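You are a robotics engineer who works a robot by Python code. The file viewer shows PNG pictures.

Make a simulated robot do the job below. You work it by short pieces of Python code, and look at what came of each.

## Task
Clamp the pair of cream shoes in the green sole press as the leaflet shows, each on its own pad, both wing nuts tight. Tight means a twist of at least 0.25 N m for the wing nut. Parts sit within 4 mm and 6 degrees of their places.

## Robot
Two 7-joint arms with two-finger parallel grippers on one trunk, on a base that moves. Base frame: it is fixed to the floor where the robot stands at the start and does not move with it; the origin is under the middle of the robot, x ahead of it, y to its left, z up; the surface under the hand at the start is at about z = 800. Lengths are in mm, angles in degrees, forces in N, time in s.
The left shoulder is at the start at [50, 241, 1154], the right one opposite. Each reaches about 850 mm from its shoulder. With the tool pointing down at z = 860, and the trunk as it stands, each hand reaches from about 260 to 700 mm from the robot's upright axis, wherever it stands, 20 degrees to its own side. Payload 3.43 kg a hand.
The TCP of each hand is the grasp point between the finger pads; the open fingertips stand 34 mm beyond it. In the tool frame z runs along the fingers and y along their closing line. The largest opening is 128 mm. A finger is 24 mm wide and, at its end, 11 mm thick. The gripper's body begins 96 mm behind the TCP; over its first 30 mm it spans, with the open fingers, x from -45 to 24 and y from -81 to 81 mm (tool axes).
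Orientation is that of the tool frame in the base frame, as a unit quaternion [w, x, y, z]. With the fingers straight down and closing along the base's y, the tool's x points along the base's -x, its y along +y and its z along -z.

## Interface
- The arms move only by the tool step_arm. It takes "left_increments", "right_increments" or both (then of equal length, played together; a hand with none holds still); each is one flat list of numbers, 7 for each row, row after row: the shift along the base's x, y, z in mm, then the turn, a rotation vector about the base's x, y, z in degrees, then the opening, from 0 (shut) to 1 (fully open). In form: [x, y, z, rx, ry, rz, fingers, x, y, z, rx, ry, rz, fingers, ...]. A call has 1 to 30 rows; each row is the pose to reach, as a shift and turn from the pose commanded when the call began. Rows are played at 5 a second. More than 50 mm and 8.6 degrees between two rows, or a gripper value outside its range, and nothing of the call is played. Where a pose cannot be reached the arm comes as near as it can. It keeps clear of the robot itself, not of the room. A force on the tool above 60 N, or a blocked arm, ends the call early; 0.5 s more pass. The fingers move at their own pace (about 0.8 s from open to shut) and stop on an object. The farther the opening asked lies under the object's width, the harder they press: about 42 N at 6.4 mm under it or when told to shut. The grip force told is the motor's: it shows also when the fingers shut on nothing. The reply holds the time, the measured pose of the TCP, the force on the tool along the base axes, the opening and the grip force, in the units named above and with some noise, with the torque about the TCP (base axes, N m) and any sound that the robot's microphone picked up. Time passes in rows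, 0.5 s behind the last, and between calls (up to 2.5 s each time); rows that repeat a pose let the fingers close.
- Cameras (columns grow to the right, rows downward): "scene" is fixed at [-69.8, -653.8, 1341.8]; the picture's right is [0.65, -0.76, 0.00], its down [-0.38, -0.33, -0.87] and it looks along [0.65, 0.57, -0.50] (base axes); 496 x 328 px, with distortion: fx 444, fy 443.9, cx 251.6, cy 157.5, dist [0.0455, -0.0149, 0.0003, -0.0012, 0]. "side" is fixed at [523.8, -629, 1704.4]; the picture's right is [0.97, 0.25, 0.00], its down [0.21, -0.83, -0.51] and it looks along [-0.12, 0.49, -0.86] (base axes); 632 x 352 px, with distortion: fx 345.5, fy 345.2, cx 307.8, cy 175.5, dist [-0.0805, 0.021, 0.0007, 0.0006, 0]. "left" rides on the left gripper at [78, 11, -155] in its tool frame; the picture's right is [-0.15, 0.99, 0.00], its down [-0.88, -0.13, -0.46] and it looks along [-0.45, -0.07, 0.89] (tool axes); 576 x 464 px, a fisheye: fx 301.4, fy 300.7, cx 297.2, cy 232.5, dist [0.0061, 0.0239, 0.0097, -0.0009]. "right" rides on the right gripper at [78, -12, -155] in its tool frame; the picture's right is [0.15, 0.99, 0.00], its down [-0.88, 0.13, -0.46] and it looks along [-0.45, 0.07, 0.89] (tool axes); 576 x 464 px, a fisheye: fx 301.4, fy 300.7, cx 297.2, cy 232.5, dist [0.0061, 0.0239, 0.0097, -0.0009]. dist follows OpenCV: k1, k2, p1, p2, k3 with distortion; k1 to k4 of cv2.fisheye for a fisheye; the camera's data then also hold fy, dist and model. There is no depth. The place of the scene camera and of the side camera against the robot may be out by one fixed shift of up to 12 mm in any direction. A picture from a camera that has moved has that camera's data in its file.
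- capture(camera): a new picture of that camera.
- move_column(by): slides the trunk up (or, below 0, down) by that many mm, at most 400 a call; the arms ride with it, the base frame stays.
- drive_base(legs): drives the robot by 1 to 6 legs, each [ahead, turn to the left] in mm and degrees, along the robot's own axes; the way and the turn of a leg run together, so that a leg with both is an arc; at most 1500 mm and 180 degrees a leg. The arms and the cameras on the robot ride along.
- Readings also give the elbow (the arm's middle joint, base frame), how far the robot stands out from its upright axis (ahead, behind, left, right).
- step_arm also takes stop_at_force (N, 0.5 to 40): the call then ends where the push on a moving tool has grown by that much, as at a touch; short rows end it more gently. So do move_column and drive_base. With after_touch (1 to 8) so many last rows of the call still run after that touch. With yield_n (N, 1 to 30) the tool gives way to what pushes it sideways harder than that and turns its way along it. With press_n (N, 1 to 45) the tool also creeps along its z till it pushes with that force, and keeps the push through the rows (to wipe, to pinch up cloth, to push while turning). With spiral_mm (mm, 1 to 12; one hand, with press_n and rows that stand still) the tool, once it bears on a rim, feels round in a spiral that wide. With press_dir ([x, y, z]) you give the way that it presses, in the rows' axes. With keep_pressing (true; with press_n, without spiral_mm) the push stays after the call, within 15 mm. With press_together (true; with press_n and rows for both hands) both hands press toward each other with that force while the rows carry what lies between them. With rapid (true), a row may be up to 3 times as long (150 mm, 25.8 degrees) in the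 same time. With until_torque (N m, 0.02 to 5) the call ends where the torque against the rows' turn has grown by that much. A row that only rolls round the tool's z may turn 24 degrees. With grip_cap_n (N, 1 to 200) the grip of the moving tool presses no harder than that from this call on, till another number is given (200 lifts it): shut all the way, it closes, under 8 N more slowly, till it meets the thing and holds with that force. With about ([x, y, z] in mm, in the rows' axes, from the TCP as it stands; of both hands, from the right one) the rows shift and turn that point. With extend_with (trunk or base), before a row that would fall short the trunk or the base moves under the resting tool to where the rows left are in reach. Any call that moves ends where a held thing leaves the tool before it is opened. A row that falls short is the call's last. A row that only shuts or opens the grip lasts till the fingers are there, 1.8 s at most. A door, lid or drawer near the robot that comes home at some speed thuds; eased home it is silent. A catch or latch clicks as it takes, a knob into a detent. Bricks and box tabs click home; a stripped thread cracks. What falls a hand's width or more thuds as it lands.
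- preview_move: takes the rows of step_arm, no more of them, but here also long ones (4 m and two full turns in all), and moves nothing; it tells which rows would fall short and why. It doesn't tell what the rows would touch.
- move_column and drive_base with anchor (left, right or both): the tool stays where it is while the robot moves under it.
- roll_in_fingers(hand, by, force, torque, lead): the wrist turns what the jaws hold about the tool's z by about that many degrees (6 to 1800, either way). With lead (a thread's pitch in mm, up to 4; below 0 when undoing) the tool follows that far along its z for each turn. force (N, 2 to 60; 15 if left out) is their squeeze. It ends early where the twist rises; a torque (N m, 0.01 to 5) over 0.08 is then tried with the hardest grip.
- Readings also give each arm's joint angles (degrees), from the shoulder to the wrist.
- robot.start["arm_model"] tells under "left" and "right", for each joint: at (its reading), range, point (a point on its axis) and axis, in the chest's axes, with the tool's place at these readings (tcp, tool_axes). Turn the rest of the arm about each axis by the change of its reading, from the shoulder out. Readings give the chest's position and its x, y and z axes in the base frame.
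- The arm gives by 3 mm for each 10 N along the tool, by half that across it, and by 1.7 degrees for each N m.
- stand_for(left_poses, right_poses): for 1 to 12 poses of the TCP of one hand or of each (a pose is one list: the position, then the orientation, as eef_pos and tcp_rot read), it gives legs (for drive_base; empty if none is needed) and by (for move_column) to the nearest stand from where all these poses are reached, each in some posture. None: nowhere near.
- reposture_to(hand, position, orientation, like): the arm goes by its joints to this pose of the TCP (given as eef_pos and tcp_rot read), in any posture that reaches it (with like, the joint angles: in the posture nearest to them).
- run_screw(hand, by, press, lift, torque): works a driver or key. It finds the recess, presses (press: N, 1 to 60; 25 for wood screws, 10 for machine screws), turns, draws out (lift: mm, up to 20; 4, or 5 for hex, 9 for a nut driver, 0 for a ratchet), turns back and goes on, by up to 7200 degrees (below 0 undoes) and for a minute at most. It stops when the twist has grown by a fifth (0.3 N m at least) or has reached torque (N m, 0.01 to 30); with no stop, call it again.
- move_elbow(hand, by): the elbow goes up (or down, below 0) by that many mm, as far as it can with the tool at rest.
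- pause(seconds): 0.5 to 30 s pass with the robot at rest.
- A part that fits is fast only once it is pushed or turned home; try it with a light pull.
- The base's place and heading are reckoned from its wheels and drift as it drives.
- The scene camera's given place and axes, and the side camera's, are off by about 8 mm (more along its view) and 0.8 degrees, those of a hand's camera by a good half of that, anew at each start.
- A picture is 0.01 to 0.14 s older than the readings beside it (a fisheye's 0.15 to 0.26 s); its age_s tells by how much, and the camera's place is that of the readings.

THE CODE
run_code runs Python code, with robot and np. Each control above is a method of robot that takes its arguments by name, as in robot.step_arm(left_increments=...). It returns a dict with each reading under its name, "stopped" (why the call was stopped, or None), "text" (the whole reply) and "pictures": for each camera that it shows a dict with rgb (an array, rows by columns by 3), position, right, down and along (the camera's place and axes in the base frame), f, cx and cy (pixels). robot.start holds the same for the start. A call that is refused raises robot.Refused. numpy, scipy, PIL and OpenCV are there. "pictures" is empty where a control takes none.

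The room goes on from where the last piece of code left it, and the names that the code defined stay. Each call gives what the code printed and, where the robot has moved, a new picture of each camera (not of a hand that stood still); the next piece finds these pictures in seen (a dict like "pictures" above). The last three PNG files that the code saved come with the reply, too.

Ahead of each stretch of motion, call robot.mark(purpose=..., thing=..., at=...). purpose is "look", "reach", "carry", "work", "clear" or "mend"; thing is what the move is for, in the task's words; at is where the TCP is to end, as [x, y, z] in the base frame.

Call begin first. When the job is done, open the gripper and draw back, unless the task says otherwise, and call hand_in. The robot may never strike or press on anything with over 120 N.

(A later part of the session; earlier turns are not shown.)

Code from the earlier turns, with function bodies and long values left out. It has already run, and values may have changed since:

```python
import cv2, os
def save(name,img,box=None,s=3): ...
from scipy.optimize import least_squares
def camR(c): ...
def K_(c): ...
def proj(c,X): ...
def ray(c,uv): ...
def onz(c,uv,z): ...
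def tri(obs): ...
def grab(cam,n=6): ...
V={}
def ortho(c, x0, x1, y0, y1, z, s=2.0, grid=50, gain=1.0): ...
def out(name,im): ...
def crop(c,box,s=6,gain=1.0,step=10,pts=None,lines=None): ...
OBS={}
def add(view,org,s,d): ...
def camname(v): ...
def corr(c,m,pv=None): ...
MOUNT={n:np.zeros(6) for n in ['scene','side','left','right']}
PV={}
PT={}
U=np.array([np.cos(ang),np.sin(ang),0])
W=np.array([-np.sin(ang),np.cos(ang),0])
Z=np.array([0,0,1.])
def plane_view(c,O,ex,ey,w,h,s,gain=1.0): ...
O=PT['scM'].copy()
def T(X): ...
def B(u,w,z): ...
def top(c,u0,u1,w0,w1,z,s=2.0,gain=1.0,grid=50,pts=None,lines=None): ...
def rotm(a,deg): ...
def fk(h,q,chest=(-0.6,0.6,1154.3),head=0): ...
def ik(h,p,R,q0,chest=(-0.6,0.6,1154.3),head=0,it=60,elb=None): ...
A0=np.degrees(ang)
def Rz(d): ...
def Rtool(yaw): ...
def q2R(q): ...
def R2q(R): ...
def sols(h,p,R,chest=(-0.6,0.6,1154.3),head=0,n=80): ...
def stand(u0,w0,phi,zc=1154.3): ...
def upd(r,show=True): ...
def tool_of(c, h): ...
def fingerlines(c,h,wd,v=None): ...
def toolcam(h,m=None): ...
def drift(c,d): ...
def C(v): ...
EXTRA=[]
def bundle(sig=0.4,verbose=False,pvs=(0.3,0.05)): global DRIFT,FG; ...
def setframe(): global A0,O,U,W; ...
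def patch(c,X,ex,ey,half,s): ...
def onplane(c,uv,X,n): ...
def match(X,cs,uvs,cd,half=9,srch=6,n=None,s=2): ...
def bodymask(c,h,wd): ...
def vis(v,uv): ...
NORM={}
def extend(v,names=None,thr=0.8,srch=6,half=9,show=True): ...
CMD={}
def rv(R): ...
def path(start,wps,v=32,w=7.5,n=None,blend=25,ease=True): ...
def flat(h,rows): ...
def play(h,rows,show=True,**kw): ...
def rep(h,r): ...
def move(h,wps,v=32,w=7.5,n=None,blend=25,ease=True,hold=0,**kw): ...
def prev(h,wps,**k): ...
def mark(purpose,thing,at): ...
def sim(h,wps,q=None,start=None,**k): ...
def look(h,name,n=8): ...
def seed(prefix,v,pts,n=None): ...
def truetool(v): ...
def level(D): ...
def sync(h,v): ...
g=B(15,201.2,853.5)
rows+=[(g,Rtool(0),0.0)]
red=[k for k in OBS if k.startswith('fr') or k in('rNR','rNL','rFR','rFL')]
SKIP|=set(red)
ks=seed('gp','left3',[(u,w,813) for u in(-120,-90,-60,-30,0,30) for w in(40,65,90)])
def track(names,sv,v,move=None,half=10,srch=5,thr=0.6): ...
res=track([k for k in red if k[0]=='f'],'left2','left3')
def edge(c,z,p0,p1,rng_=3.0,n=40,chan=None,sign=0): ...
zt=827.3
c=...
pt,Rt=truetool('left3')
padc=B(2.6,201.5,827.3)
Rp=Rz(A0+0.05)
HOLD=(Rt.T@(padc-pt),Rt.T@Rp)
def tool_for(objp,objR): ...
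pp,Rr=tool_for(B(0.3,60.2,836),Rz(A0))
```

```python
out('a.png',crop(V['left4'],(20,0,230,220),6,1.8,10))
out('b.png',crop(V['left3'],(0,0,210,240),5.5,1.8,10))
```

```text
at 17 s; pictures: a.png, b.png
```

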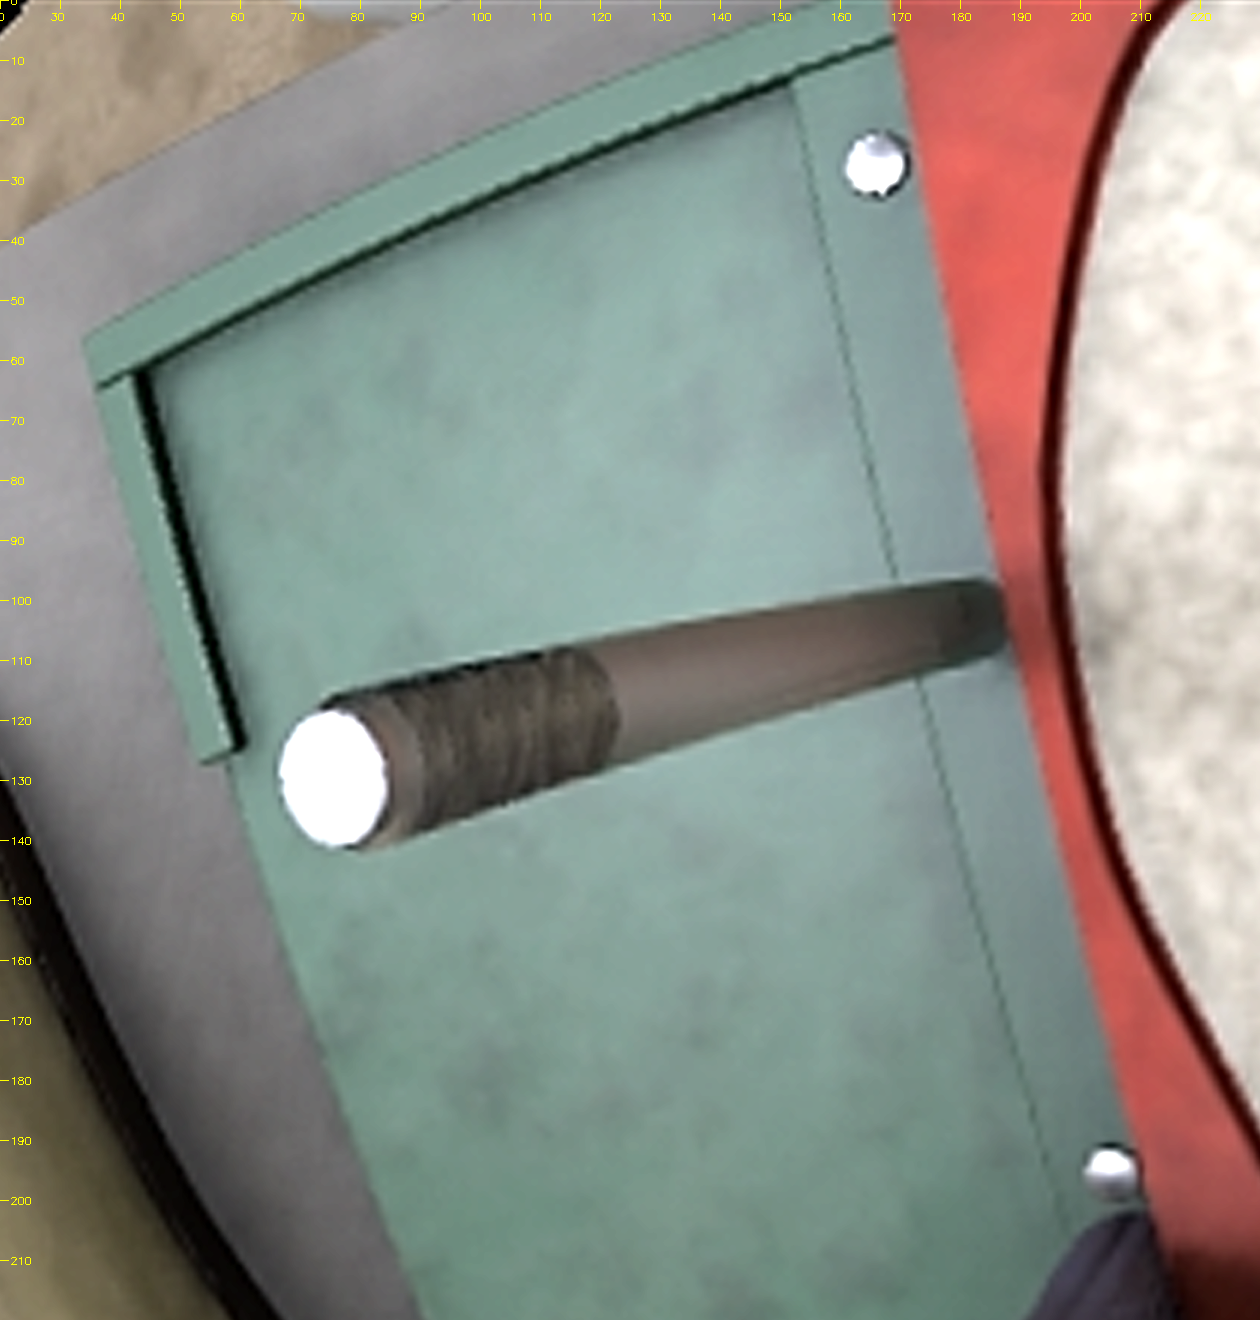

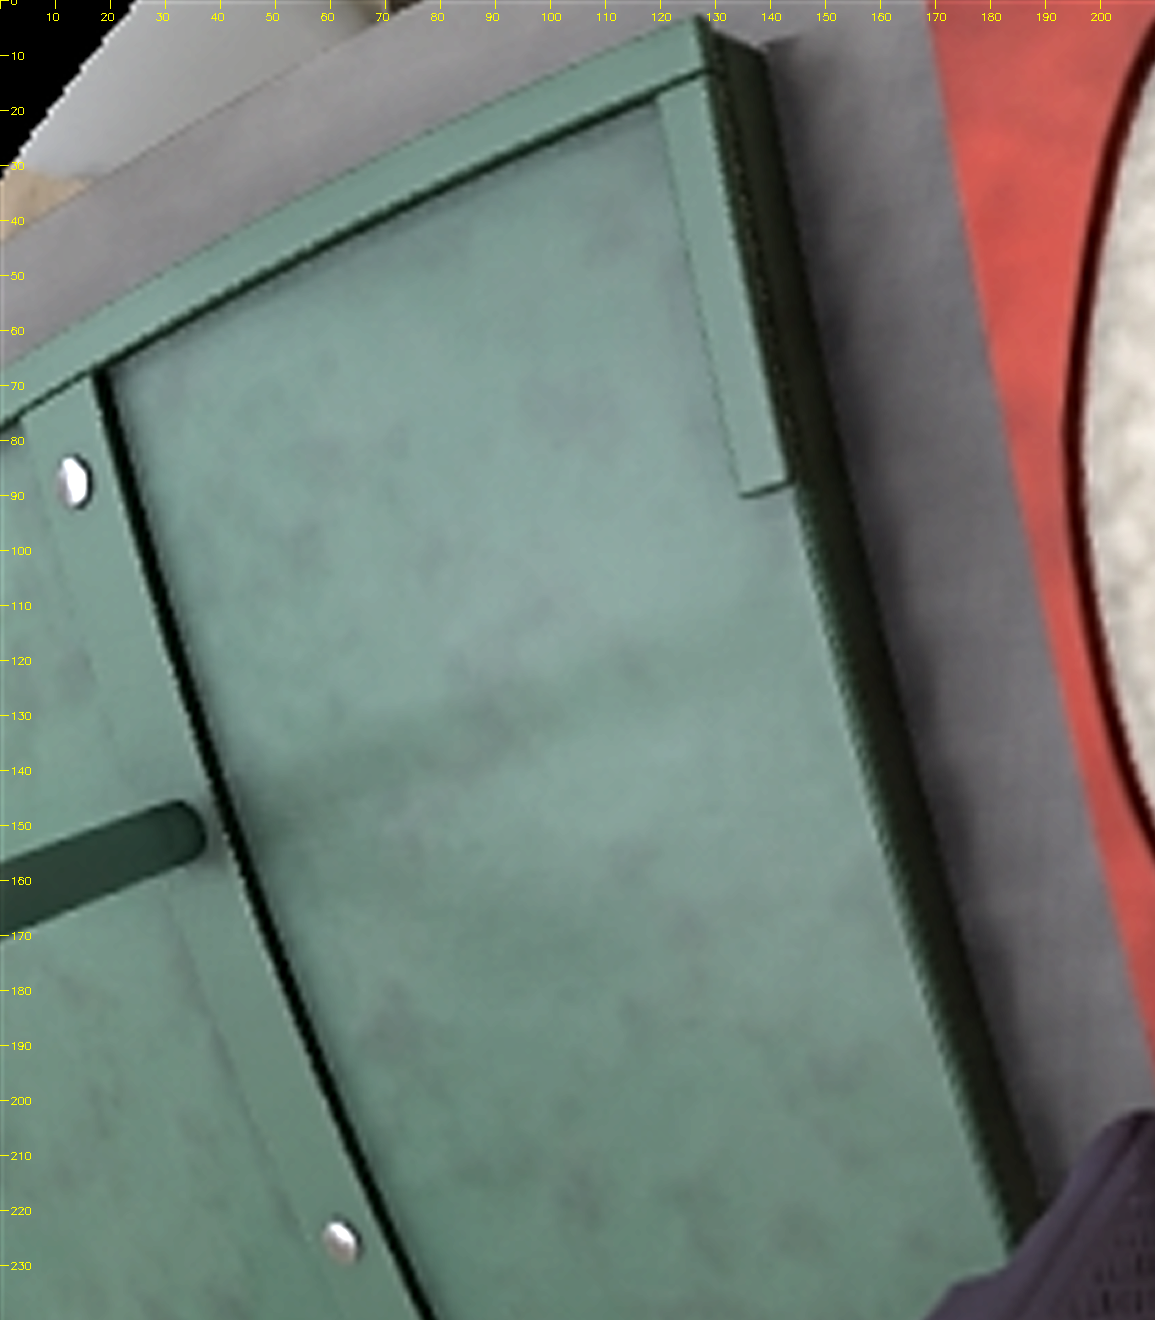

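```python
add('left4',(20,0),6,dict(scN=(877,163),scM=(1112,1172),tipN=(333,779),pNR=(82,341),iNR=(133,372),eNR=(234,749),ribNR=(791,76)))
add('left3',(0,0),5.5,dict(scN=(74,481),scM=(341,1241),pNL=(696,15),iNL=(658,91),eNL=(739,494),ribNL=(93,371)))
add('left2',(0,10),4,dict(iNL=(677,99),eNL=(718,318),ribNL=(320,239),ribNR=(268,262),iNR=(31,386),eNR=(82,555),pNR=(8,372),scN=(303,301),scM=(440,745)))
def level2(D):
    z=np.array([D[k][2] for k in ['pNL','pNR','iNL','iNR','eNL','eNR','ribNL','ribNR'] if k in D]); return (z-z.mean())/0.25
EXTRA[:]=[level,level2]
SKIP|={k for k in OBS if k.startswith('gp')}
bundle(pvs=(0.8,0.1))
extend('left4',[k for k in OBS if k[:2]=='fb' or k in('bFR',)],thr=0.75,srch=3)
bundle(pvs=(0.8,0.1))
for k in ['pNL','pNR','pFL','pFR','iNL','iNR','eNL','eNR','ribNL','ribNR','scN','scM','scF','tipN','tipF','rNR','rNL','rFR','rFL']: print(k,np.round(T(PT[k]),1))
print({k:np.round(v,2) for k,v in PV.items()})
p3,R3=truetool('left3'); p4,R4=truetool('left4'); print(T(p3),T(p4),T(CMD['left'][0]),rv(R3@Rtool(0).T),rv(R4@Rtool(0).T))
zr=np.mean([PT[k][2] for k in ['rNR','rNL','rFR','rFL']]); zt=zr+p4[2]-p3[2]; print(zr,zt)
c=C('left4')
print('red L',edge(c,zt,(-110,111),(-5,111),chan=(1,-1,0),sign=-1),edge(c,zt,(50,111),(100,111),chan=(1,-1,0),sign=-1),'R',edge(c,zt,(-120,11),(-5,11),chan=(1,-1,0),sign=1),edge(c,zt,(50,11),(100,11),chan=(1,-1,0),sign=1))
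Rm=R4@R3.T; tm=p4-Rm@p3
res=track([k for k in red if k[0]=='f'],'left2','left4',move=(Rm,tm)); print({k:v[1] for k,v in res.items()})
print('corners',[np.round(T(Rm@PT[k]+tm),1) for k in ['rNR','rNL','rFR','rFL']])
```

```text
cost 97.3 dof 390 FG [64.6 11.5 33.8] drift [-2.43 -1.3   0.24] [0.91 1.09 0.09]
scene [-6.38  6.84 21.3  -0.1  -0.3   0.61] [1.89 2.01 2.06 0.11 0.13 0.1 ]
side [ 3.45 -5.42  2.87  0.13 -0.39  0.54] [3.18 2.7  2.44 0.15 0.18 0.13]
left [ 4.82  1.51 -3.66 -0.33  0.49  0.4 ] [0.47 0.55 1.82 0.11 0.1  0.1 ]
right [ 3.46 -0.48  7.02  0.46 -0.26 -0.5 ] [0.53 0.6  1.76 0.13 0.12 0.11]
frame [469.69 -72.4    0.  ] -7.969
lfBR [159.4 -32.6 803.3] [1.3 1.  2.2] 3 {'scene0': [-1.2, 0.6], 'left0': [-0.2, 1.3]}
pNR [-145.2 -118.8  817.1] [1.  0.8 1.8] 7 {'right0': [-0.3, 1.1]}
rFR [140.1 151.6 827.3] [1.1 0.7 1.9] 4 {'side0': [-0.5, 1.4]}
left4 0 {}
cost 97.3 dof 390 FG [64.6 11.5 33.8] drift [-2.43 -1.3   0.24] [0.91 1.09 0.09]
scene [-6.38  6.84 21.3  -0.1  -0.3   0.61] [1.89 2.01 2.06 0.11 0.13 0.1 ]
side [ 3.45 -5.42  2.87  0.13 -0.39  0.54] [3.18 2.7  2.44 0.15 0.18 0.13]
left [ 4.82  1.51 -3.66 -0.33  0.49  0.4 ] [0.47 0.55 1.82 0.11 0.1  0.1 ]
right [ 3.46 -0.48  7.02  0.46 -0.26 -0.5 ] [0.53 0.6  1.76 0.13 0.12 0.11]
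frame [469.69 -72.4    0.  ] -7.969
lfBR [159.4 -32.6 803.3] [1.3 1.  2.2] 3 {'scene0': [-1.2, 0.6], 'left0': [-0.2, 1.3]}
pNR [-145.2 -118.8  817.1] [1.  0.8 1.8] 7 {'right0': [-0.3, 1.1]}
rFR [140.1 151.6 827.3] [1.1 0.7 1.9] 4 {'side0': [-0.5, 1.4]}
pNL [-145.9  119.   817.2]
pNR [-145.2 -118.8  817.1]
pFL [145.5 119.6 817.6]
pFR [ 146.8 -117.8  816.8]
iNL [-138.6  112.3  817.1]
iNR [-137.9 -111.   817.1]
eNL [-85.5 111.9 817.1]
eNR [ -84.6 -111.5  817.1]
ribNL [-138.1    9.3  817.1]
ribNR [-138.2   -8.6  817.2]
scN [-124.6   -0.1  817.6]
scM [  0.4   0.1 817.7]
scF [124.3  -0.1 817.6]
tipN [-69.    0.7 932.1]
tipF [ 68.6   0.6 974.2]
rNR [-135.2  151.1  827.1]
rNL [-135.5  250.7  827.1]
rFR [140.1 151.6 827.3]
rFL [139.8 251.2 827.4]
{'left0': array([-0.29, -0.08, -0.38, -0.02, -0.04, -0.01]), 'right0': array([ 0.04, -0.03,  0.56,  0.01,  0.02,  0.  ]), 'left1': array([ 0.4 ,  0.96, -0.67, -0.02, -0.02, -0.01]), 'right1': array([ 0.32,  0.13, -0.19,  0.03, -0.04, -0.05]), 'left2': array([-0.25, -0.13,  0.8 , -0.  ,  0.05, -0.07]), 'left3': array([ 0.68, -0.44,  0.43, -0.02,  0.03,  0.08]), 'left4': array([-1.27,  0.1 , -0.42,  0.02, -0.06,  0.01])}
[ 15.2090546  201.88922373 854.54956767] [ 13.66279673  60.36196205 863.74438368] [ 12.73303035  59.95974037 863.75470763] [0.00727237 0.04502817 0.22703064] [ 0.01009485 -0.01924358 -0.19349951]
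827.2354711960306 836.4302872059866
red L ([-110.0, 110.94], [-5.0, 110.29], 0.03) ([50.0, 109.99], [100.0, 109.56], 0.06) R ([-120.0, 11.35], [-5.0, 10.55], 0.0) ([50.0, 10.23], [100.0, 9.8], 0.08)
{'fr2': array([-0.13,  0.6 ]), 'fr3': array([-0.12,  0.66]), 'fr4': array([-0.2 ,  0.59]), 'fr5': array([-0.09,  0.61]), 'fr6': array([-0.03,  0.61]), 'fr7': array([-0.02,  0.53]), 'fr9': array([-0.69,  0.4 ]), 'fr12': array([0.16, 0.36])}
corners [array([-137. ,   10.7,  836.1]), array([-136.7,  110.3,  836.1]), array([138.2,   9.2, 836.7]), array([138.7, 108.8, 836.8])]
at 17 s; pictures: none, as the robot has not moved
```

```python
def adjust(h,centre,d,yaw):
    """command pose after shifting by d (table frame) and turning by yaw about centre"""
    p,R,g=CMD[h]; Rr=Rz(yaw); return centre+Rr@(p-centre)+Rz(A0)@np.array(d,float),Rr@R
p,R=adjust('left',B(0.8,60.4,836),(-0.5,0.35,0),0.5)
rows=[(p-Z*d,R,0) for d in (2,4,6,7.5,9,10.2,11.2,12.2,13.2)]
r=play('left',rows,stop_at_force=7)
look('left','left5')
out('a.png',top(C('left5'),-160,130,-40,150,817.2,4.5,1.8))
```

```text
t 19.2 left tcp [ 12.1  61.3 856.4] rot [0.1 0.  0.4] F [-0.3 -0.5 -1.6] M [ 0.1  -0.26  0.02] w 99.8 gf 41.8
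   q [87.2, -4.4, -98.0, 62.9, 91.1, -81.8, 39.3] elbow [-232.  233. 1133.] chest z 1152.0 stopped stopped in row 8 (left hand): the force on the tool changed by as much as was asked; the commanded pose now lies on the row's line, as far along as the tool got ["left joints allow a turn about the tool's z of: [210.0, -130.0]", "stopped in row 8 (left hand): the force on the tool changed by as much as was asked; the commanded pose now lies on the row's line, as far along as the tool got"]
left5 cam-implied tcp [ 14.08  60.52 855.02] minus cmd [ 1.95 -0.76 -1.38] [-0.11 -0.02 -0.12]
at 19 s; pictures: scene, left, side, a.png
```

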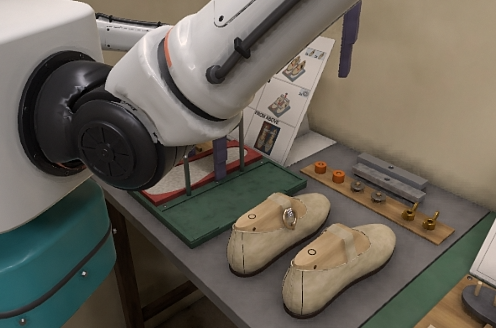

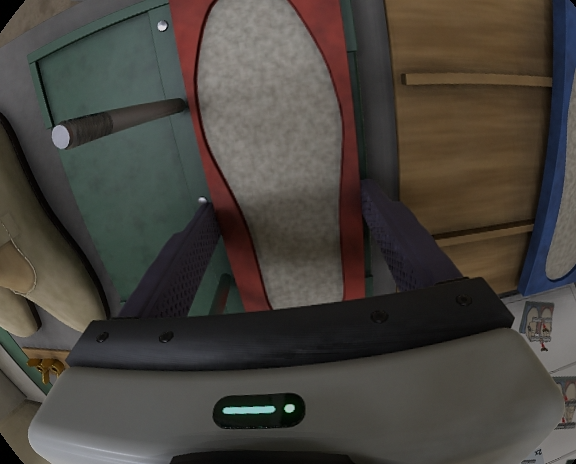

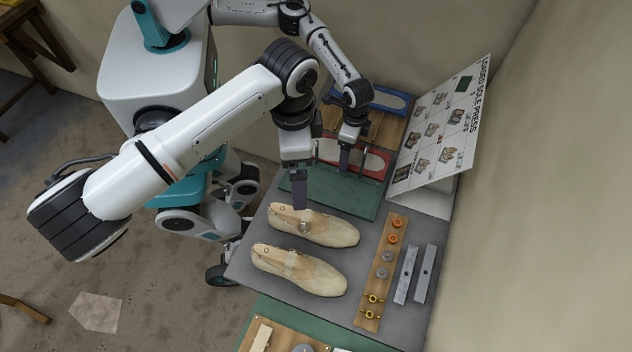

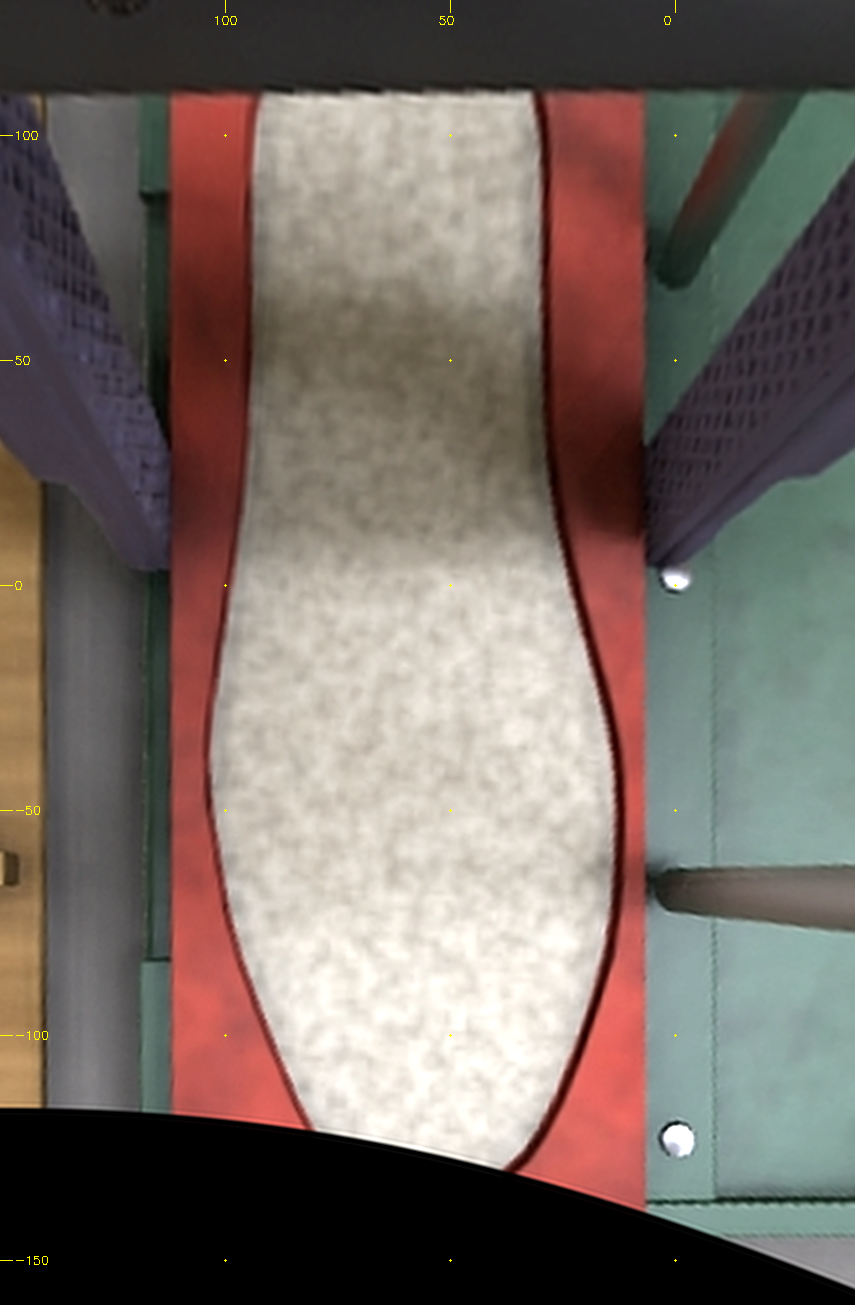

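```python
def pnp(v,names,sv=None,half=6,srch=4,thr=0.7,manual=None,prior=(1.0,0.12),show=True):
    """register view v on known static points (only its own pose is free)"""
    PV.setdefault(v,np.zeros(6)); obs=dict(manual or {})
    cd=C(v)
    for k in names:
        X=PT[k]
        if k in obs or not vis(v,proj(cd,X)[0]): continue
        dv=(X-cd['position']); dist=np.linalg.norm(dv); dv/=dist
        def score(s_):
            e=X-C(s_)['position']; n_=np.linalg.norm(e); return -(e/n_)@dv+0.1*abs(np.log(n_/dist))
        s_=sv if sv in OBS[k] else min([x for x in OBS[k] if x!=v],key=score)
        r=match(X,C(s_),OBS[k][s_],cd,half,srch,NORM.get(k))
        if r is not None and r[1]>thr and r[2]>0.08: obs[k]=r[0]
    X=np.array([PT[k] for k in obs]); uv=np.array(list(obs.values()))
    def f(q):
        e=((proj(corr(V[v],MOUNT[camname(v)],q),X)-uv)/0.35).ravel()
        return np.r_[np.sign(e)*np.sqrt(2*2.25*(np.sqrt(1+e*e/2.25)-1)),q/np.array([prior[0]]*3+[prior[1]]*3)]
    s=least_squares(f,np.zeros(6)); PV[v]=s.x
    p,R=truetool(v)
    if show: print(v,'tcp',np.round(T(p),2),'rot',np.round(Rz(-A0)@rv(R@Rtool(0).T),2),'pv',np.round(s.x,2),dict(zip(obs,np.round(proj(C(v),X)-uv,1).tolist())))
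    return obs
PRESS=['scN','scM','scF','pNL','pNR','iNL','iNR','eNL','eNR','ribNL','ribNR','tipN','tipF']
obs=pnp('left5',['scN','pNR','iNR','eNR','ribNR','tipN'],sv='left4',half=5)
p5,R5=truetool('left5'); zt=zr+p5[2]-p3[2]; c=C('left5'); print(zt)
print('red L',edge(c,zt,(-110,111),(-5,111),chan=(1,-1,0),sign=-1),edge(c,zt,(50,111),(100,111),chan=(1,-1,0),sign=-1),'R',edge(c,zt,(-120,11),(-5,11),chan=(1,-1,0),sign=1),edge(c,zt,(50,11),(100,11),chan=(1,-1,0),sign=1))
Rm=R5@R3.T; tm=p5-Rm@p3
res=track([k for k in red if k[0]=='f'],'left2','left5',move=(Rm,tm)); print({k:v[1] for k,v in res.items()})
print('corners',[np.round(T(Rm@PT[k]+tm),1) for k in ['rNR','rNL','rFR','rFL']])
print('outer rim L',edge(c,817.2,(-112,119),(-88,119),1.5),edge(c,817.2,(88,119.5),(105,119.5),1.5),'rib R',edge(c,817.2,(-130,-8.5),(-85,-8.5),1.5,chan=(1,1,1),sign=1))
V['side2']=grab('side',8); V['scene2']=grab('scene',8)
out('a.png',crop(V['scene2'],(130,130,310,230),8,1.6))
out('b.png',crop(V['side2'],(290,120,400,200),10,1.5))
out('c.png',top(C('left2'),70,160,-30,140,817.2,8,2.2,10))
```

```text
left5 tcp [ 12.48  60.62 854.84] rot [-0.01 -0.07  0.28] pv [-0.1  -1.69 -0.58 -0.06 -0.   -0.01] {'scN': [0.1, 0.1], 'pNR': [-0.0, 0.1], 'iNR': [0.1, -0.0], 'eNR': [-0.2, 0.1], 'tipN': [-0.0, -0.2]}
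827.5303824602772
red L ([-110.0, 110.12], [-5.0, 110.38], 0.04) ([50.0, 110.54], [100.0, 110.49], 0.08) R ([-120.0, 10.51], [-5.0, 10.67], 0.04) ([50.0, 10.66], [100.0, 10.79], 0.05)
{'fr2': array([-0.09,  0.6 ]), 'fr3': array([-0.1 ,  0.67]), 'fr4': array([-0.19,  0.61]), 'fr5': array([-0.08,  0.58]), 'fr6': array([-0.01,  0.6 ]), 'fr7': array([-0.03,  0.54]), 'fr9': array([-0.7 ,  0.37]), 'fr12': array([0.17, 0.36])}
corners [array([-137.8,    9.7,  827.1]), array([-138.2,  109.3,  827.1]), array([137.5,  10.5, 827.9]), array([137.1, 110.1, 828. ])]
outer rim L ([-112.0, 118.55], [-88.0, 118.7], 0.09) ([88.0, 119.39], [105.0, 119.36], 0.19) rib R ([-130.0, -8.02], [-85.0, -7.8], 0.05)
at 19 s; pictures: a.png, b.png, c.png
```

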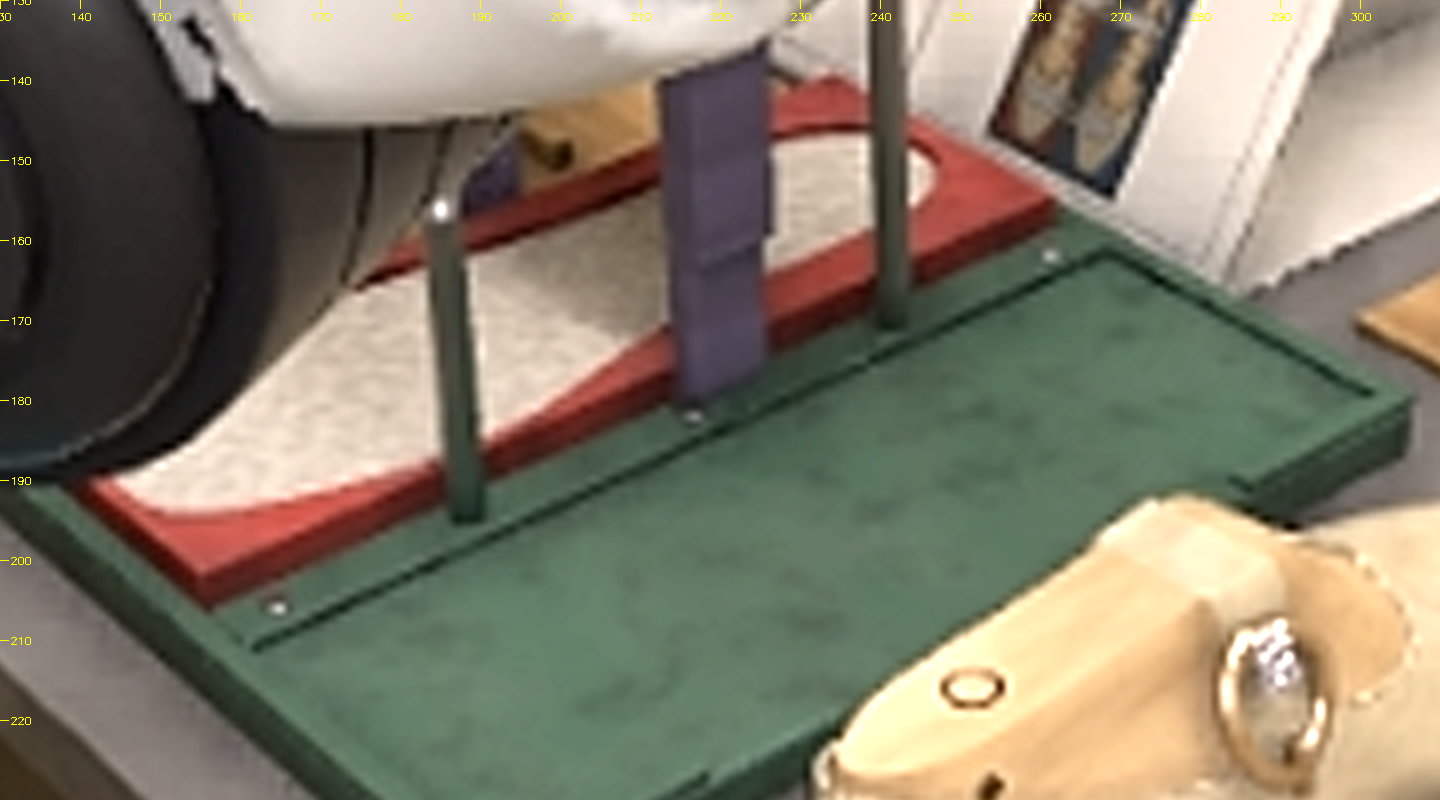

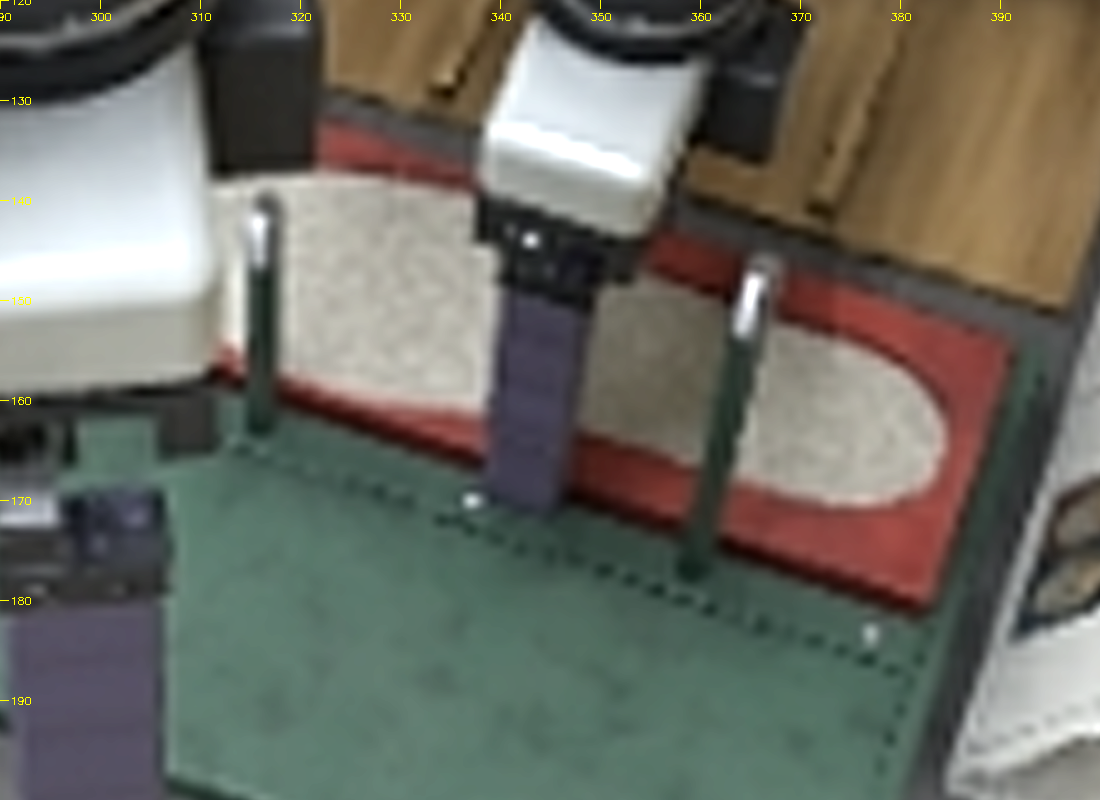

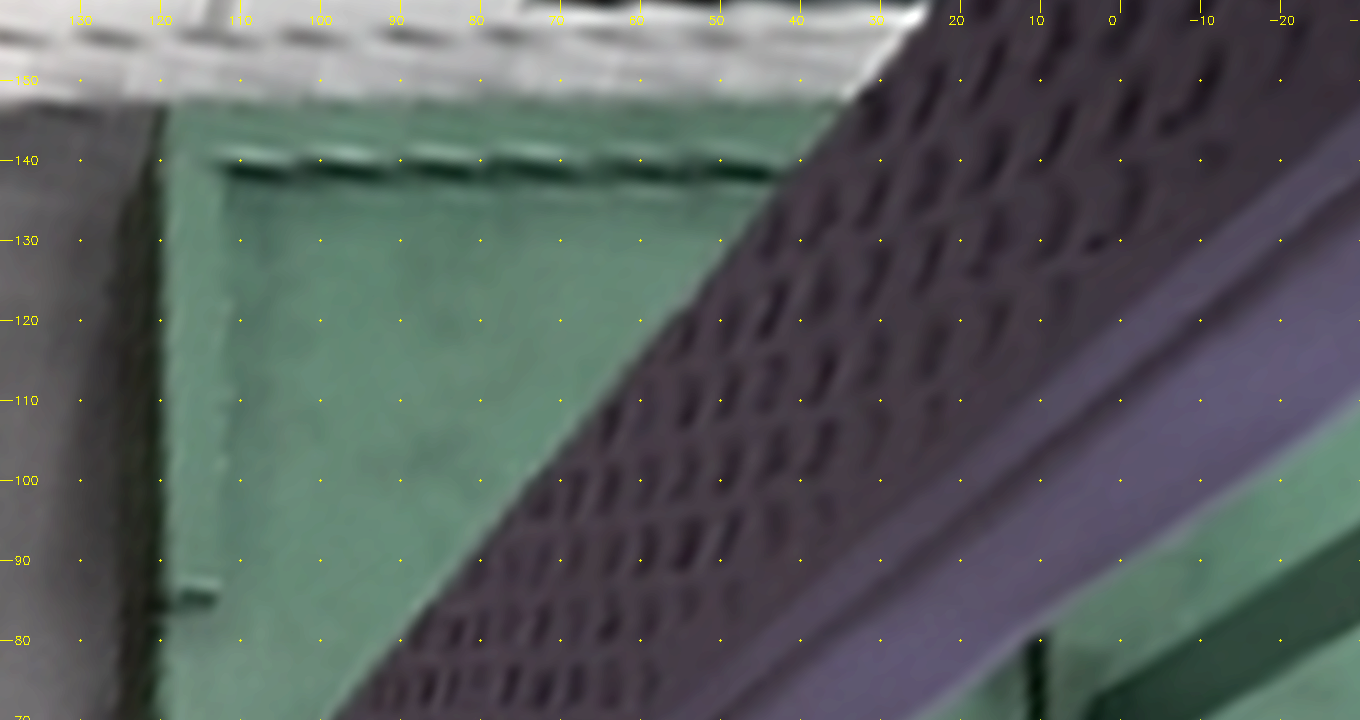

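```python
sync('left','left5'); CMD['left'][2]=0
p,R,_=CMD['left']
p=p+U*0.5
r=play('left',[(p-Z*1.5,R,0),(p-Z*3,R,0),(p-Z*3,R,0),(p-Z*3,R,0)])
look('left','left6')
obs=pnp('left6',['scN','pNR','iNR','eNR','ribNR','tipN'],sv='left4',half=5)
p6,R6=truetool('left6'); Rm=R6@R3.T; tm=p6-Rm@p3
res=track([k for k in red if k[0]=='f'],'left2','left6',move=(Rm,tm)); print({k:v[1] for k,v in res.items()})
print('corners',[np.round(T(Rm@PT[k]+tm),1) for k in ['rNR','rNL','rFR','rFL']])
```

```text
t 20.1 left tcp [ 12.1  61.2 856.4] rot [-0.1 -0.2  0.3] F [1.5 1.8 3. ] M [-0.19  0.74 -0.21] w 99.8 gf 42.4
   q [87.2, -4.4, -98.0, 63.0, 90.9, -81.6, 39.4] elbow [-232.  233. 1133.] chest z 1152.1 stopped None ["left joints allow a turn about the tool's z of: [210.0, -130.0]"]
left6 cam-implied tcp [ 13.22  59.71 854.83] minus cmd [ 0.24 -0.91  2.99] [ 0.05 -0.1  -0.02]
left6 tcp [ 12.56  60.4  854.82] rot [ 0.01 -0.21  0.31] pv [ 0.6  -0.79 -0.34 -0.04 -0.   -0.05] {'scN': [0.1, -0.1], 'pNR': [-0.1, 0.1], 'iNR': [0.2, -0.1], 'eNR': [-0.1, 0.3], 'tipN': [0.0, -0.1]}
{'fr2': array([-0.12,  0.57]), 'fr3': array([-0.11,  0.67]), 'fr4': array([-0.17,  0.57]), 'fr5': array([-0.08,  0.59]), 'fr6': array([-0.02,  0.58]), 'fr7': array([-0.02,  0.54]), 'fr9': array([-0.7 ,  0.35]), 'fr12': array([0.18, 0.41])}
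corners [array([-137.6,    9.4,  826.7]), array([-138.1,  109. ,  826.7]), array([137.7,  10.3, 828.2]), array([137.2, 109.9, 828.2])]
at 20 s; pictures: scene, side
```

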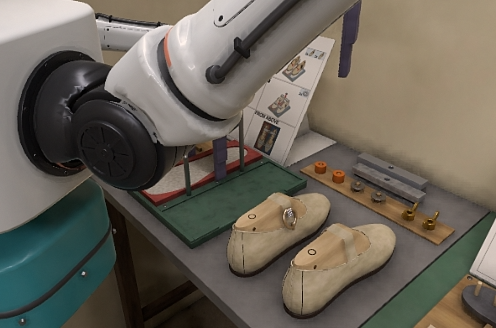

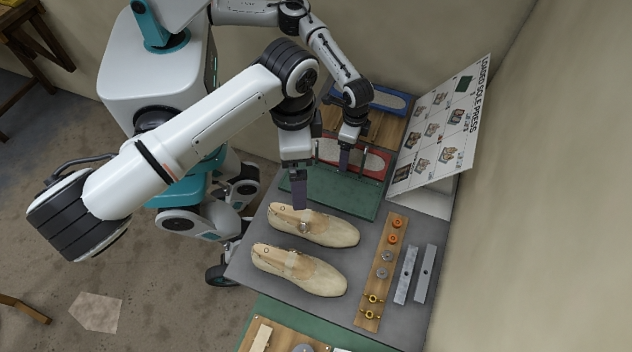

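```python
for v in ['left2','left3']:
    c=C(v); a,b=(-125,90) if v=='left2' else (-100,0)
    print(v,'blue L',edge(c,827.2,(a,381),(b,381),chan=(-1,0,1),sign=-1),'R top',edge(c,827.2,(a,280.5),(0,280.5),2,chan=(1,1,1),sign=1),'table edge',edge(c,799,(-100,413),(0,413),8,chan=(1,1,0),sign=1))
print('far',edge(C('left2'),827.2,(138,284),(138,305),chan=(-1,0,1),sign=1))
for v in ['left0','left1']: print('near',edge(C(v),827.2,(-138,285),(-138,370),chan=(-1,0,1),sign=-1),edge(C(v),827.2,(-135,156),(-135,245),chan=(1,-1,0),sign=-1))
print([np.round(T(PT[k]),1) for k in ['bNR','bNL','bFR','bFL']])
p6,R6=truetool('left6')
wps=[(p6+Z*42,None,0.88),(B(13,330.6,897),Rtool(0),0.88),(B(13,330.6,880),Rtool(0),0.88)]
sim('left',wps,v=36)
```

```text
left2 blue L ([-125.0, 380.55], [90.0, 380.9], 0.05) R top ([-125.0, 280.95], [0.0, 280.6], 0.16) table edge ([-100.0, 417.43], [0.0, 417.55], 0.14)
left3 blue L ([-100.0, 380.51], [0.0, 380.54], 0.04) R top ([-100.0, 280.8], [0.0, 281.13], 0.09) table edge ([-100.0, 416.57], [0.0, 416.68], 0.14)
far ([137.81, 284.0], [137.99, 305.0], 0.26)
near ([-138.15, 285.0], [-138.33, 370.0], 0.27) ([-135.88, 156.0], [-135.97, 245.0], 0.31)
near ([-138.25, 285.0], [-138.35, 370.0], 0.14) ([-135.78, 156.0], [-135.87, 245.0], 0.18)
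[array([-137.6,  280.4,  827.3]), array([-139.3,  380.8,  827.3]), array([136.2, 280.4, 827.2]), array([136.3, 381.2, 827.2])]
[ 13.  61. 866.] [ 88.  -4. -97.  63.  92. -83.  39.] 0.0 [-233.  230. 1140.]
[ 13.  65. 889.] [ 90.  -4. -96.  63.  93. -85.  39.] 0.0 [-234.  235. 1152.]
[ 13.  90. 897.] [ 91.  -0. -96.  64.  93. -85.  36.] 0.0 [-241.  250. 1156.]
[ 13. 122. 897.] [ 91.   3. -96.  65.  93. -85.  33.] 0.0 [-250.  268. 1156.]
[ 13. 154. 897.] [ 91.   6. -96.  64.  93. -85.  29.] 0.0 [-258.  283. 1156.]
[ 13. 186. 897.] [ 91.   9. -96.  63.  93. -85.  25.] 0.0 [-266.  296. 1156.]
[ 13. 219. 897.] [ 91.  12. -96.  61.  94. -85.  21.] 0.0 [-274.  306. 1155.]
[ 13. 251. 897.] [ 91.  13. -96.  58.  94. -86.  16.] 0.0 [-280.  315. 1154.]
[ 13. 283. 897.] [ 91.  15. -96.  54.  94. -86.  11.] 0.0 [-285.  320. 1154.]
[ 13. 318. 896.] [ 90.  15. -96.  49.  94. -86.   5.] 0.0 [-287.  323. 1152.]
[ 13. 331. 889.] [ 90.  15. -96.  46.  94. -85.   2.] 0.0 [-287.  322. 1148.]
[ 13. 331. 880.] [ 89.  15. -96.  46.  94. -85.   2.] 0.0 [-286.  322. 1143.]
at 20 s; pictures: none, as the robot has not moved
```

```python
mark('clear','red pad',p6+Z*42)
p,R,_=CMD['left']
r=play('left',[(p+Z*2.5,R,0.85)],show=False)
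mark('reach','blue pad',B(13,330.7,854))
wps=[(p6+Z*42,Rtool(0.1),0.88),(B(13,330.7,897),Rtool(0.1),0.88),(B(13,330.7,853.8),Rtool(0.1),0.88)]
r=move('left',wps,v=34)
look('left','left7')
out('a.png',crop(V['left7'],(0,0,576,330),2.5,1.6,20))
```

```text
t 24.0 left tcp [ 13.  331.3 854.9] rot [0.2 0.2 0.4] F [-0.4 -0.2 -0.1] M [ 0.02  0.01 -0.02] w 112.6 gf 0.1
   q [85.5, 14.6, -94.8, 45.1, 90.9, -82.9, 2.4] elbow [-285.  319. 1124.] chest z 1152.5 stopped None ["left joints allow a turn about the tool's z of: [170.0, -170.0]"]
left7 cam-implied tcp [ 13.5  329.1  853.56] minus cmd [ 0.5  -1.6  -0.24] [0.21 0.22 0.2 ]
at 24 s; pictures: scene, left, side, a.png
```

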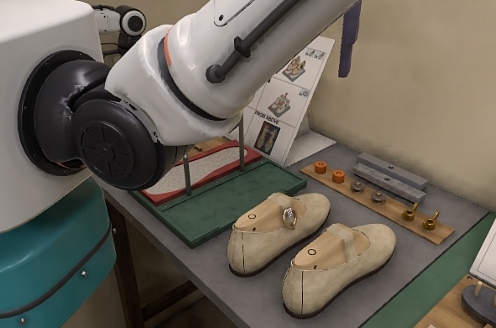

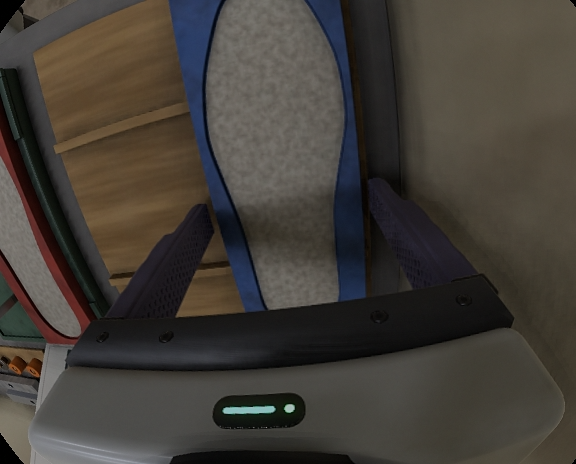

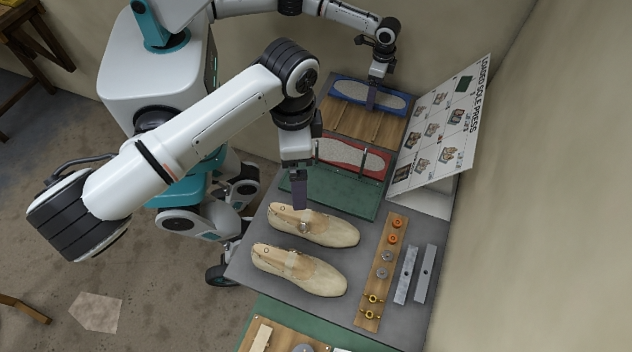

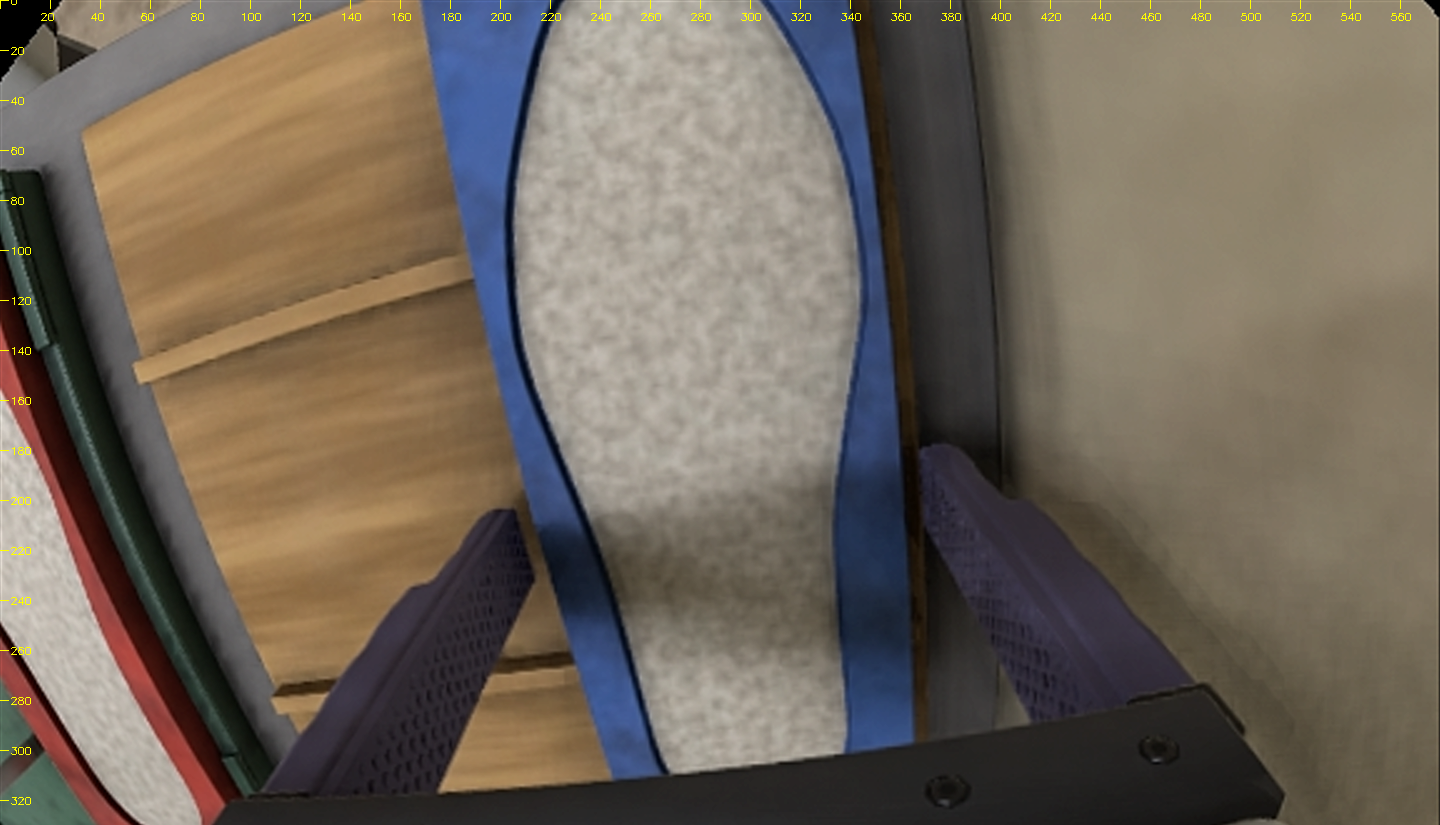

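```python
blue=[k for k in OBS if k.startswith('fb') and len(OBS[k])>1]
obs=pnp('left7',blue,sv='left3',half=9)
p7,R7=truetool('left7'); sync('left','left7')
g=B(13,330.7,min(p7[2],854.5))
r=play('left',[(g,R7,0.88),(g,R7,0)] if np.linalg.norm(g-p7)>1.2 else [(p7,R7,0)])
look('left','left8')
obs=pnp('left8',blue,sv='left3',half=9)
p8,R8=truetool('left8')
c=C('left8')
print('blue L',edge(c,827.2,(-110,380.6),(-5,380.6),chan=(-1,0,1),sign=-1),edge(c,827.2,(50,380.6),(100,380.6),chan=(-1,0,1),sign=-1),'R',edge(c,827.2,(-110,281),(-5,281),chan=(-1,0,1),sign=1),edge(c,827.2,(50,281),(100,281),chan=(-1,0,1),sign=1))
```

```text
left7 tcp [ 14.52 330.99 853.35] rot [0.3  0.17 0.27] pv [ 1.81  0.46  0.53 -0.04  0.06  0.07] {'fb2': [0.1, -0.0], 'fb3': [0.2, 0.1], 'fb4': [-0.0, -0.0], 'fb5': [0.1, -0.1], 'fb6': [-0.1, 0.1], 'fb7': [-0.1, 0.0]}
t 25.4 left tcp [ 11.7 330.8 855.1] rot [0.5 0.  0.3] F [-0.7 -0.1  0.7] M [-0.08  0.15 -0.02] w 99.8 gf 41.9
   q [85.6, 15.5, -94.9, 46.9, 90.7, -82.8, 3.3] elbow [-288.  324. 1127.] chest z 1152.5 stopped None ["left joints allow a turn about the tool's z of: [170.0, -170.0]"]
left8 cam-implied tcp [ 12.59 330.18 853.84] minus cmd [-0.41 -0.52  0.49] [ 0.08 -0.03 -0.04]
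left8 tcp [ 12.58 331.23 853.08] rot [0.42 0.14 0.18] pv [ 0.96 -0.47  0.61  0.01  0.02  0.06] {'fb2': [0.2, 0.0], 'fb3': [0.1, 0.2], 'fb4': [-0.1, -0.1], 'fb5': [0.0, -0.0], 'fb6': [-0.0, -0.0], 'fb7': [-0.2, -0.0]}
blue L ([-110.0, 381.01], [-5.0, 381.19], 0.04) ([50.0, 381.42], [100.0, 381.38], 0.05) R ([-110.0, 281.07], [-5.0, 281.36], 0.04) ([50.0, 281.49], [100.0, 281.56], 0.08)
at 25 s; pictures: scene, left, side
```

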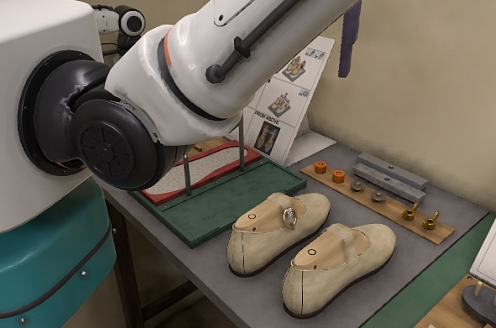

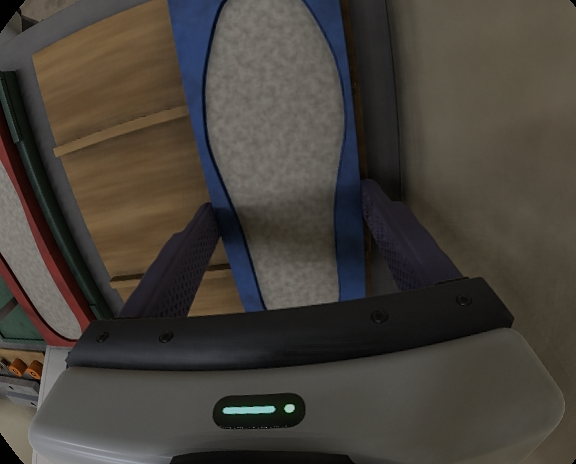

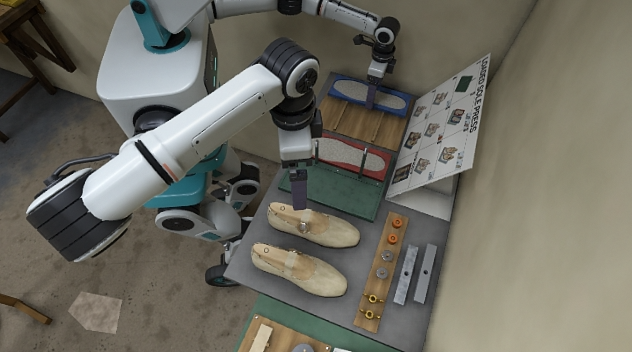

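```python
HOLD=(R8.T@(B(-0.1,331.3,827.2)-p8),R8.T@Rz(A0+0.12))
sync('left','left8'); CMD['left'][2]=0
pp,Rr=tool_for(B(0.7,-59.6,836),Rz(A0+0.12))
hi=pp+Z*170
wps=[(p8+Z*35-W*3,None,0),(hi+W*215+Z*3,Rr,0),(hi,Rr,0)]
print(prev('left',wps,v=38,blend=40)); sim('left',wps,v=38,blend=40)
mark('carry','blue pad',pp-Z*9)
r=move('left',wps,v=38,blend=40)
look('left','left9')
out('a.png',crop(V['left9'],(60,0,500,330),3,1.7,20))
```

```text
left hand would fall short: row 14, 15 (row 14: the arm would meet the robot's body; short by 27.0 mm and 0.0 degrees; no clear posture reaches the last pose from here; it does with the tool turned by [-15.0, 2.0, 0.0] degrees about the base axes; with extend_with the robot looks for a place from which the rows are in reach)
[ 13. 330. 869.] [ 87.  15. -95.  46.  91. -84.   3.] 0.0 [-286.  321. 1135.]
[ 13. 321. 890.] [ 89.  15. -94.  49.  92. -86.   5.] 0.0 [-287.  323. 1146.]
[ 13. 292. 919.] [ 92.  15. -93.  53.  93. -89.  10.] 0.0 [-286.  321. 1160.]
[ 13. 265. 942.] [ 94.  14. -92.  57.  94. -91.  14.] 0.0 [-282.  316. 1172.]
[ 13. 237. 965.] [ 96.  12. -91.  59.  95. -93.  18.] 0.0 [-278.  309. 1184.]
[ 13. 210. 988.] [ 98.  10. -90.  60.  96. -95.  21.] 0.0 [-272.  298. 1196.]
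[  13.  183. 1012.] [100.   7. -89.  60.  98. -97.  24.] 0.0 [-266.  285. 1208.]
[  13.  153. 1028.] [102.   4. -88.  59.  99. -99.  27.] 0.0 [-258.  270. 1218.]
[  13.  120. 1034.] [103.   1. -88.  59.  99. -99.  31.] 0.0 [-251.  252. 1222.]
[  13.   84. 1034.] [103.  -3. -87.  59. 100. -99.  34.] 0.0 [-242.  233. 1223.]
[  13.   48. 1033.] [103.  -8. -87.  57. 100. -98.  37.] 0.0 [-234.  210. 1224.]
[  13.   12. 1033.] [104. -13. -87.  54. 101. -98.  40.] 0.0 [-228.  184. 1224.]
[  13.  -24. 1032.] [104. -18. -87.  50. 101. -98.  41.] 0.0 [-223.  154. 1224.]
[  13.  -49. 1032.] [105. -22. -86.  47. 101. -98.  42.] 0.0 [-221.  131. 1224.]
[  13.  -60. 1032.] [103. -22. -82.  47.  96. -99.  44.] 13.3 [-220.  132. 1216.]
t 28.6 left tcp [  12.   -23.  1036.2] rot [-0.   0.2  0.4] F [ 0.5 -0.3 -3.3] M [-0.03 -0.03  0.  ] w 99.8 gf 41.3
   q [104.4, -17.3, -86.7, 51.8, 101.5, -97.8, 42.1] elbow [-223.  156. 1228.] chest z 1154.6 stopped None ["left hand out of reach, approached as far as the arm can: row 14 (row 14: the arm would meet the robot's body; short by 29.0 mm and 0.0 degrees)", "left joints allow a turn about the tool's z of: [210.0, -20.0]"]
left9 cam-implied tcp [  12.45  -22.67 1035.29] minus cmd [-0.93 37.    3.41] [-0.43  0.02  0.11]
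at 29 s; pictures: scene, left, side, a.png
```

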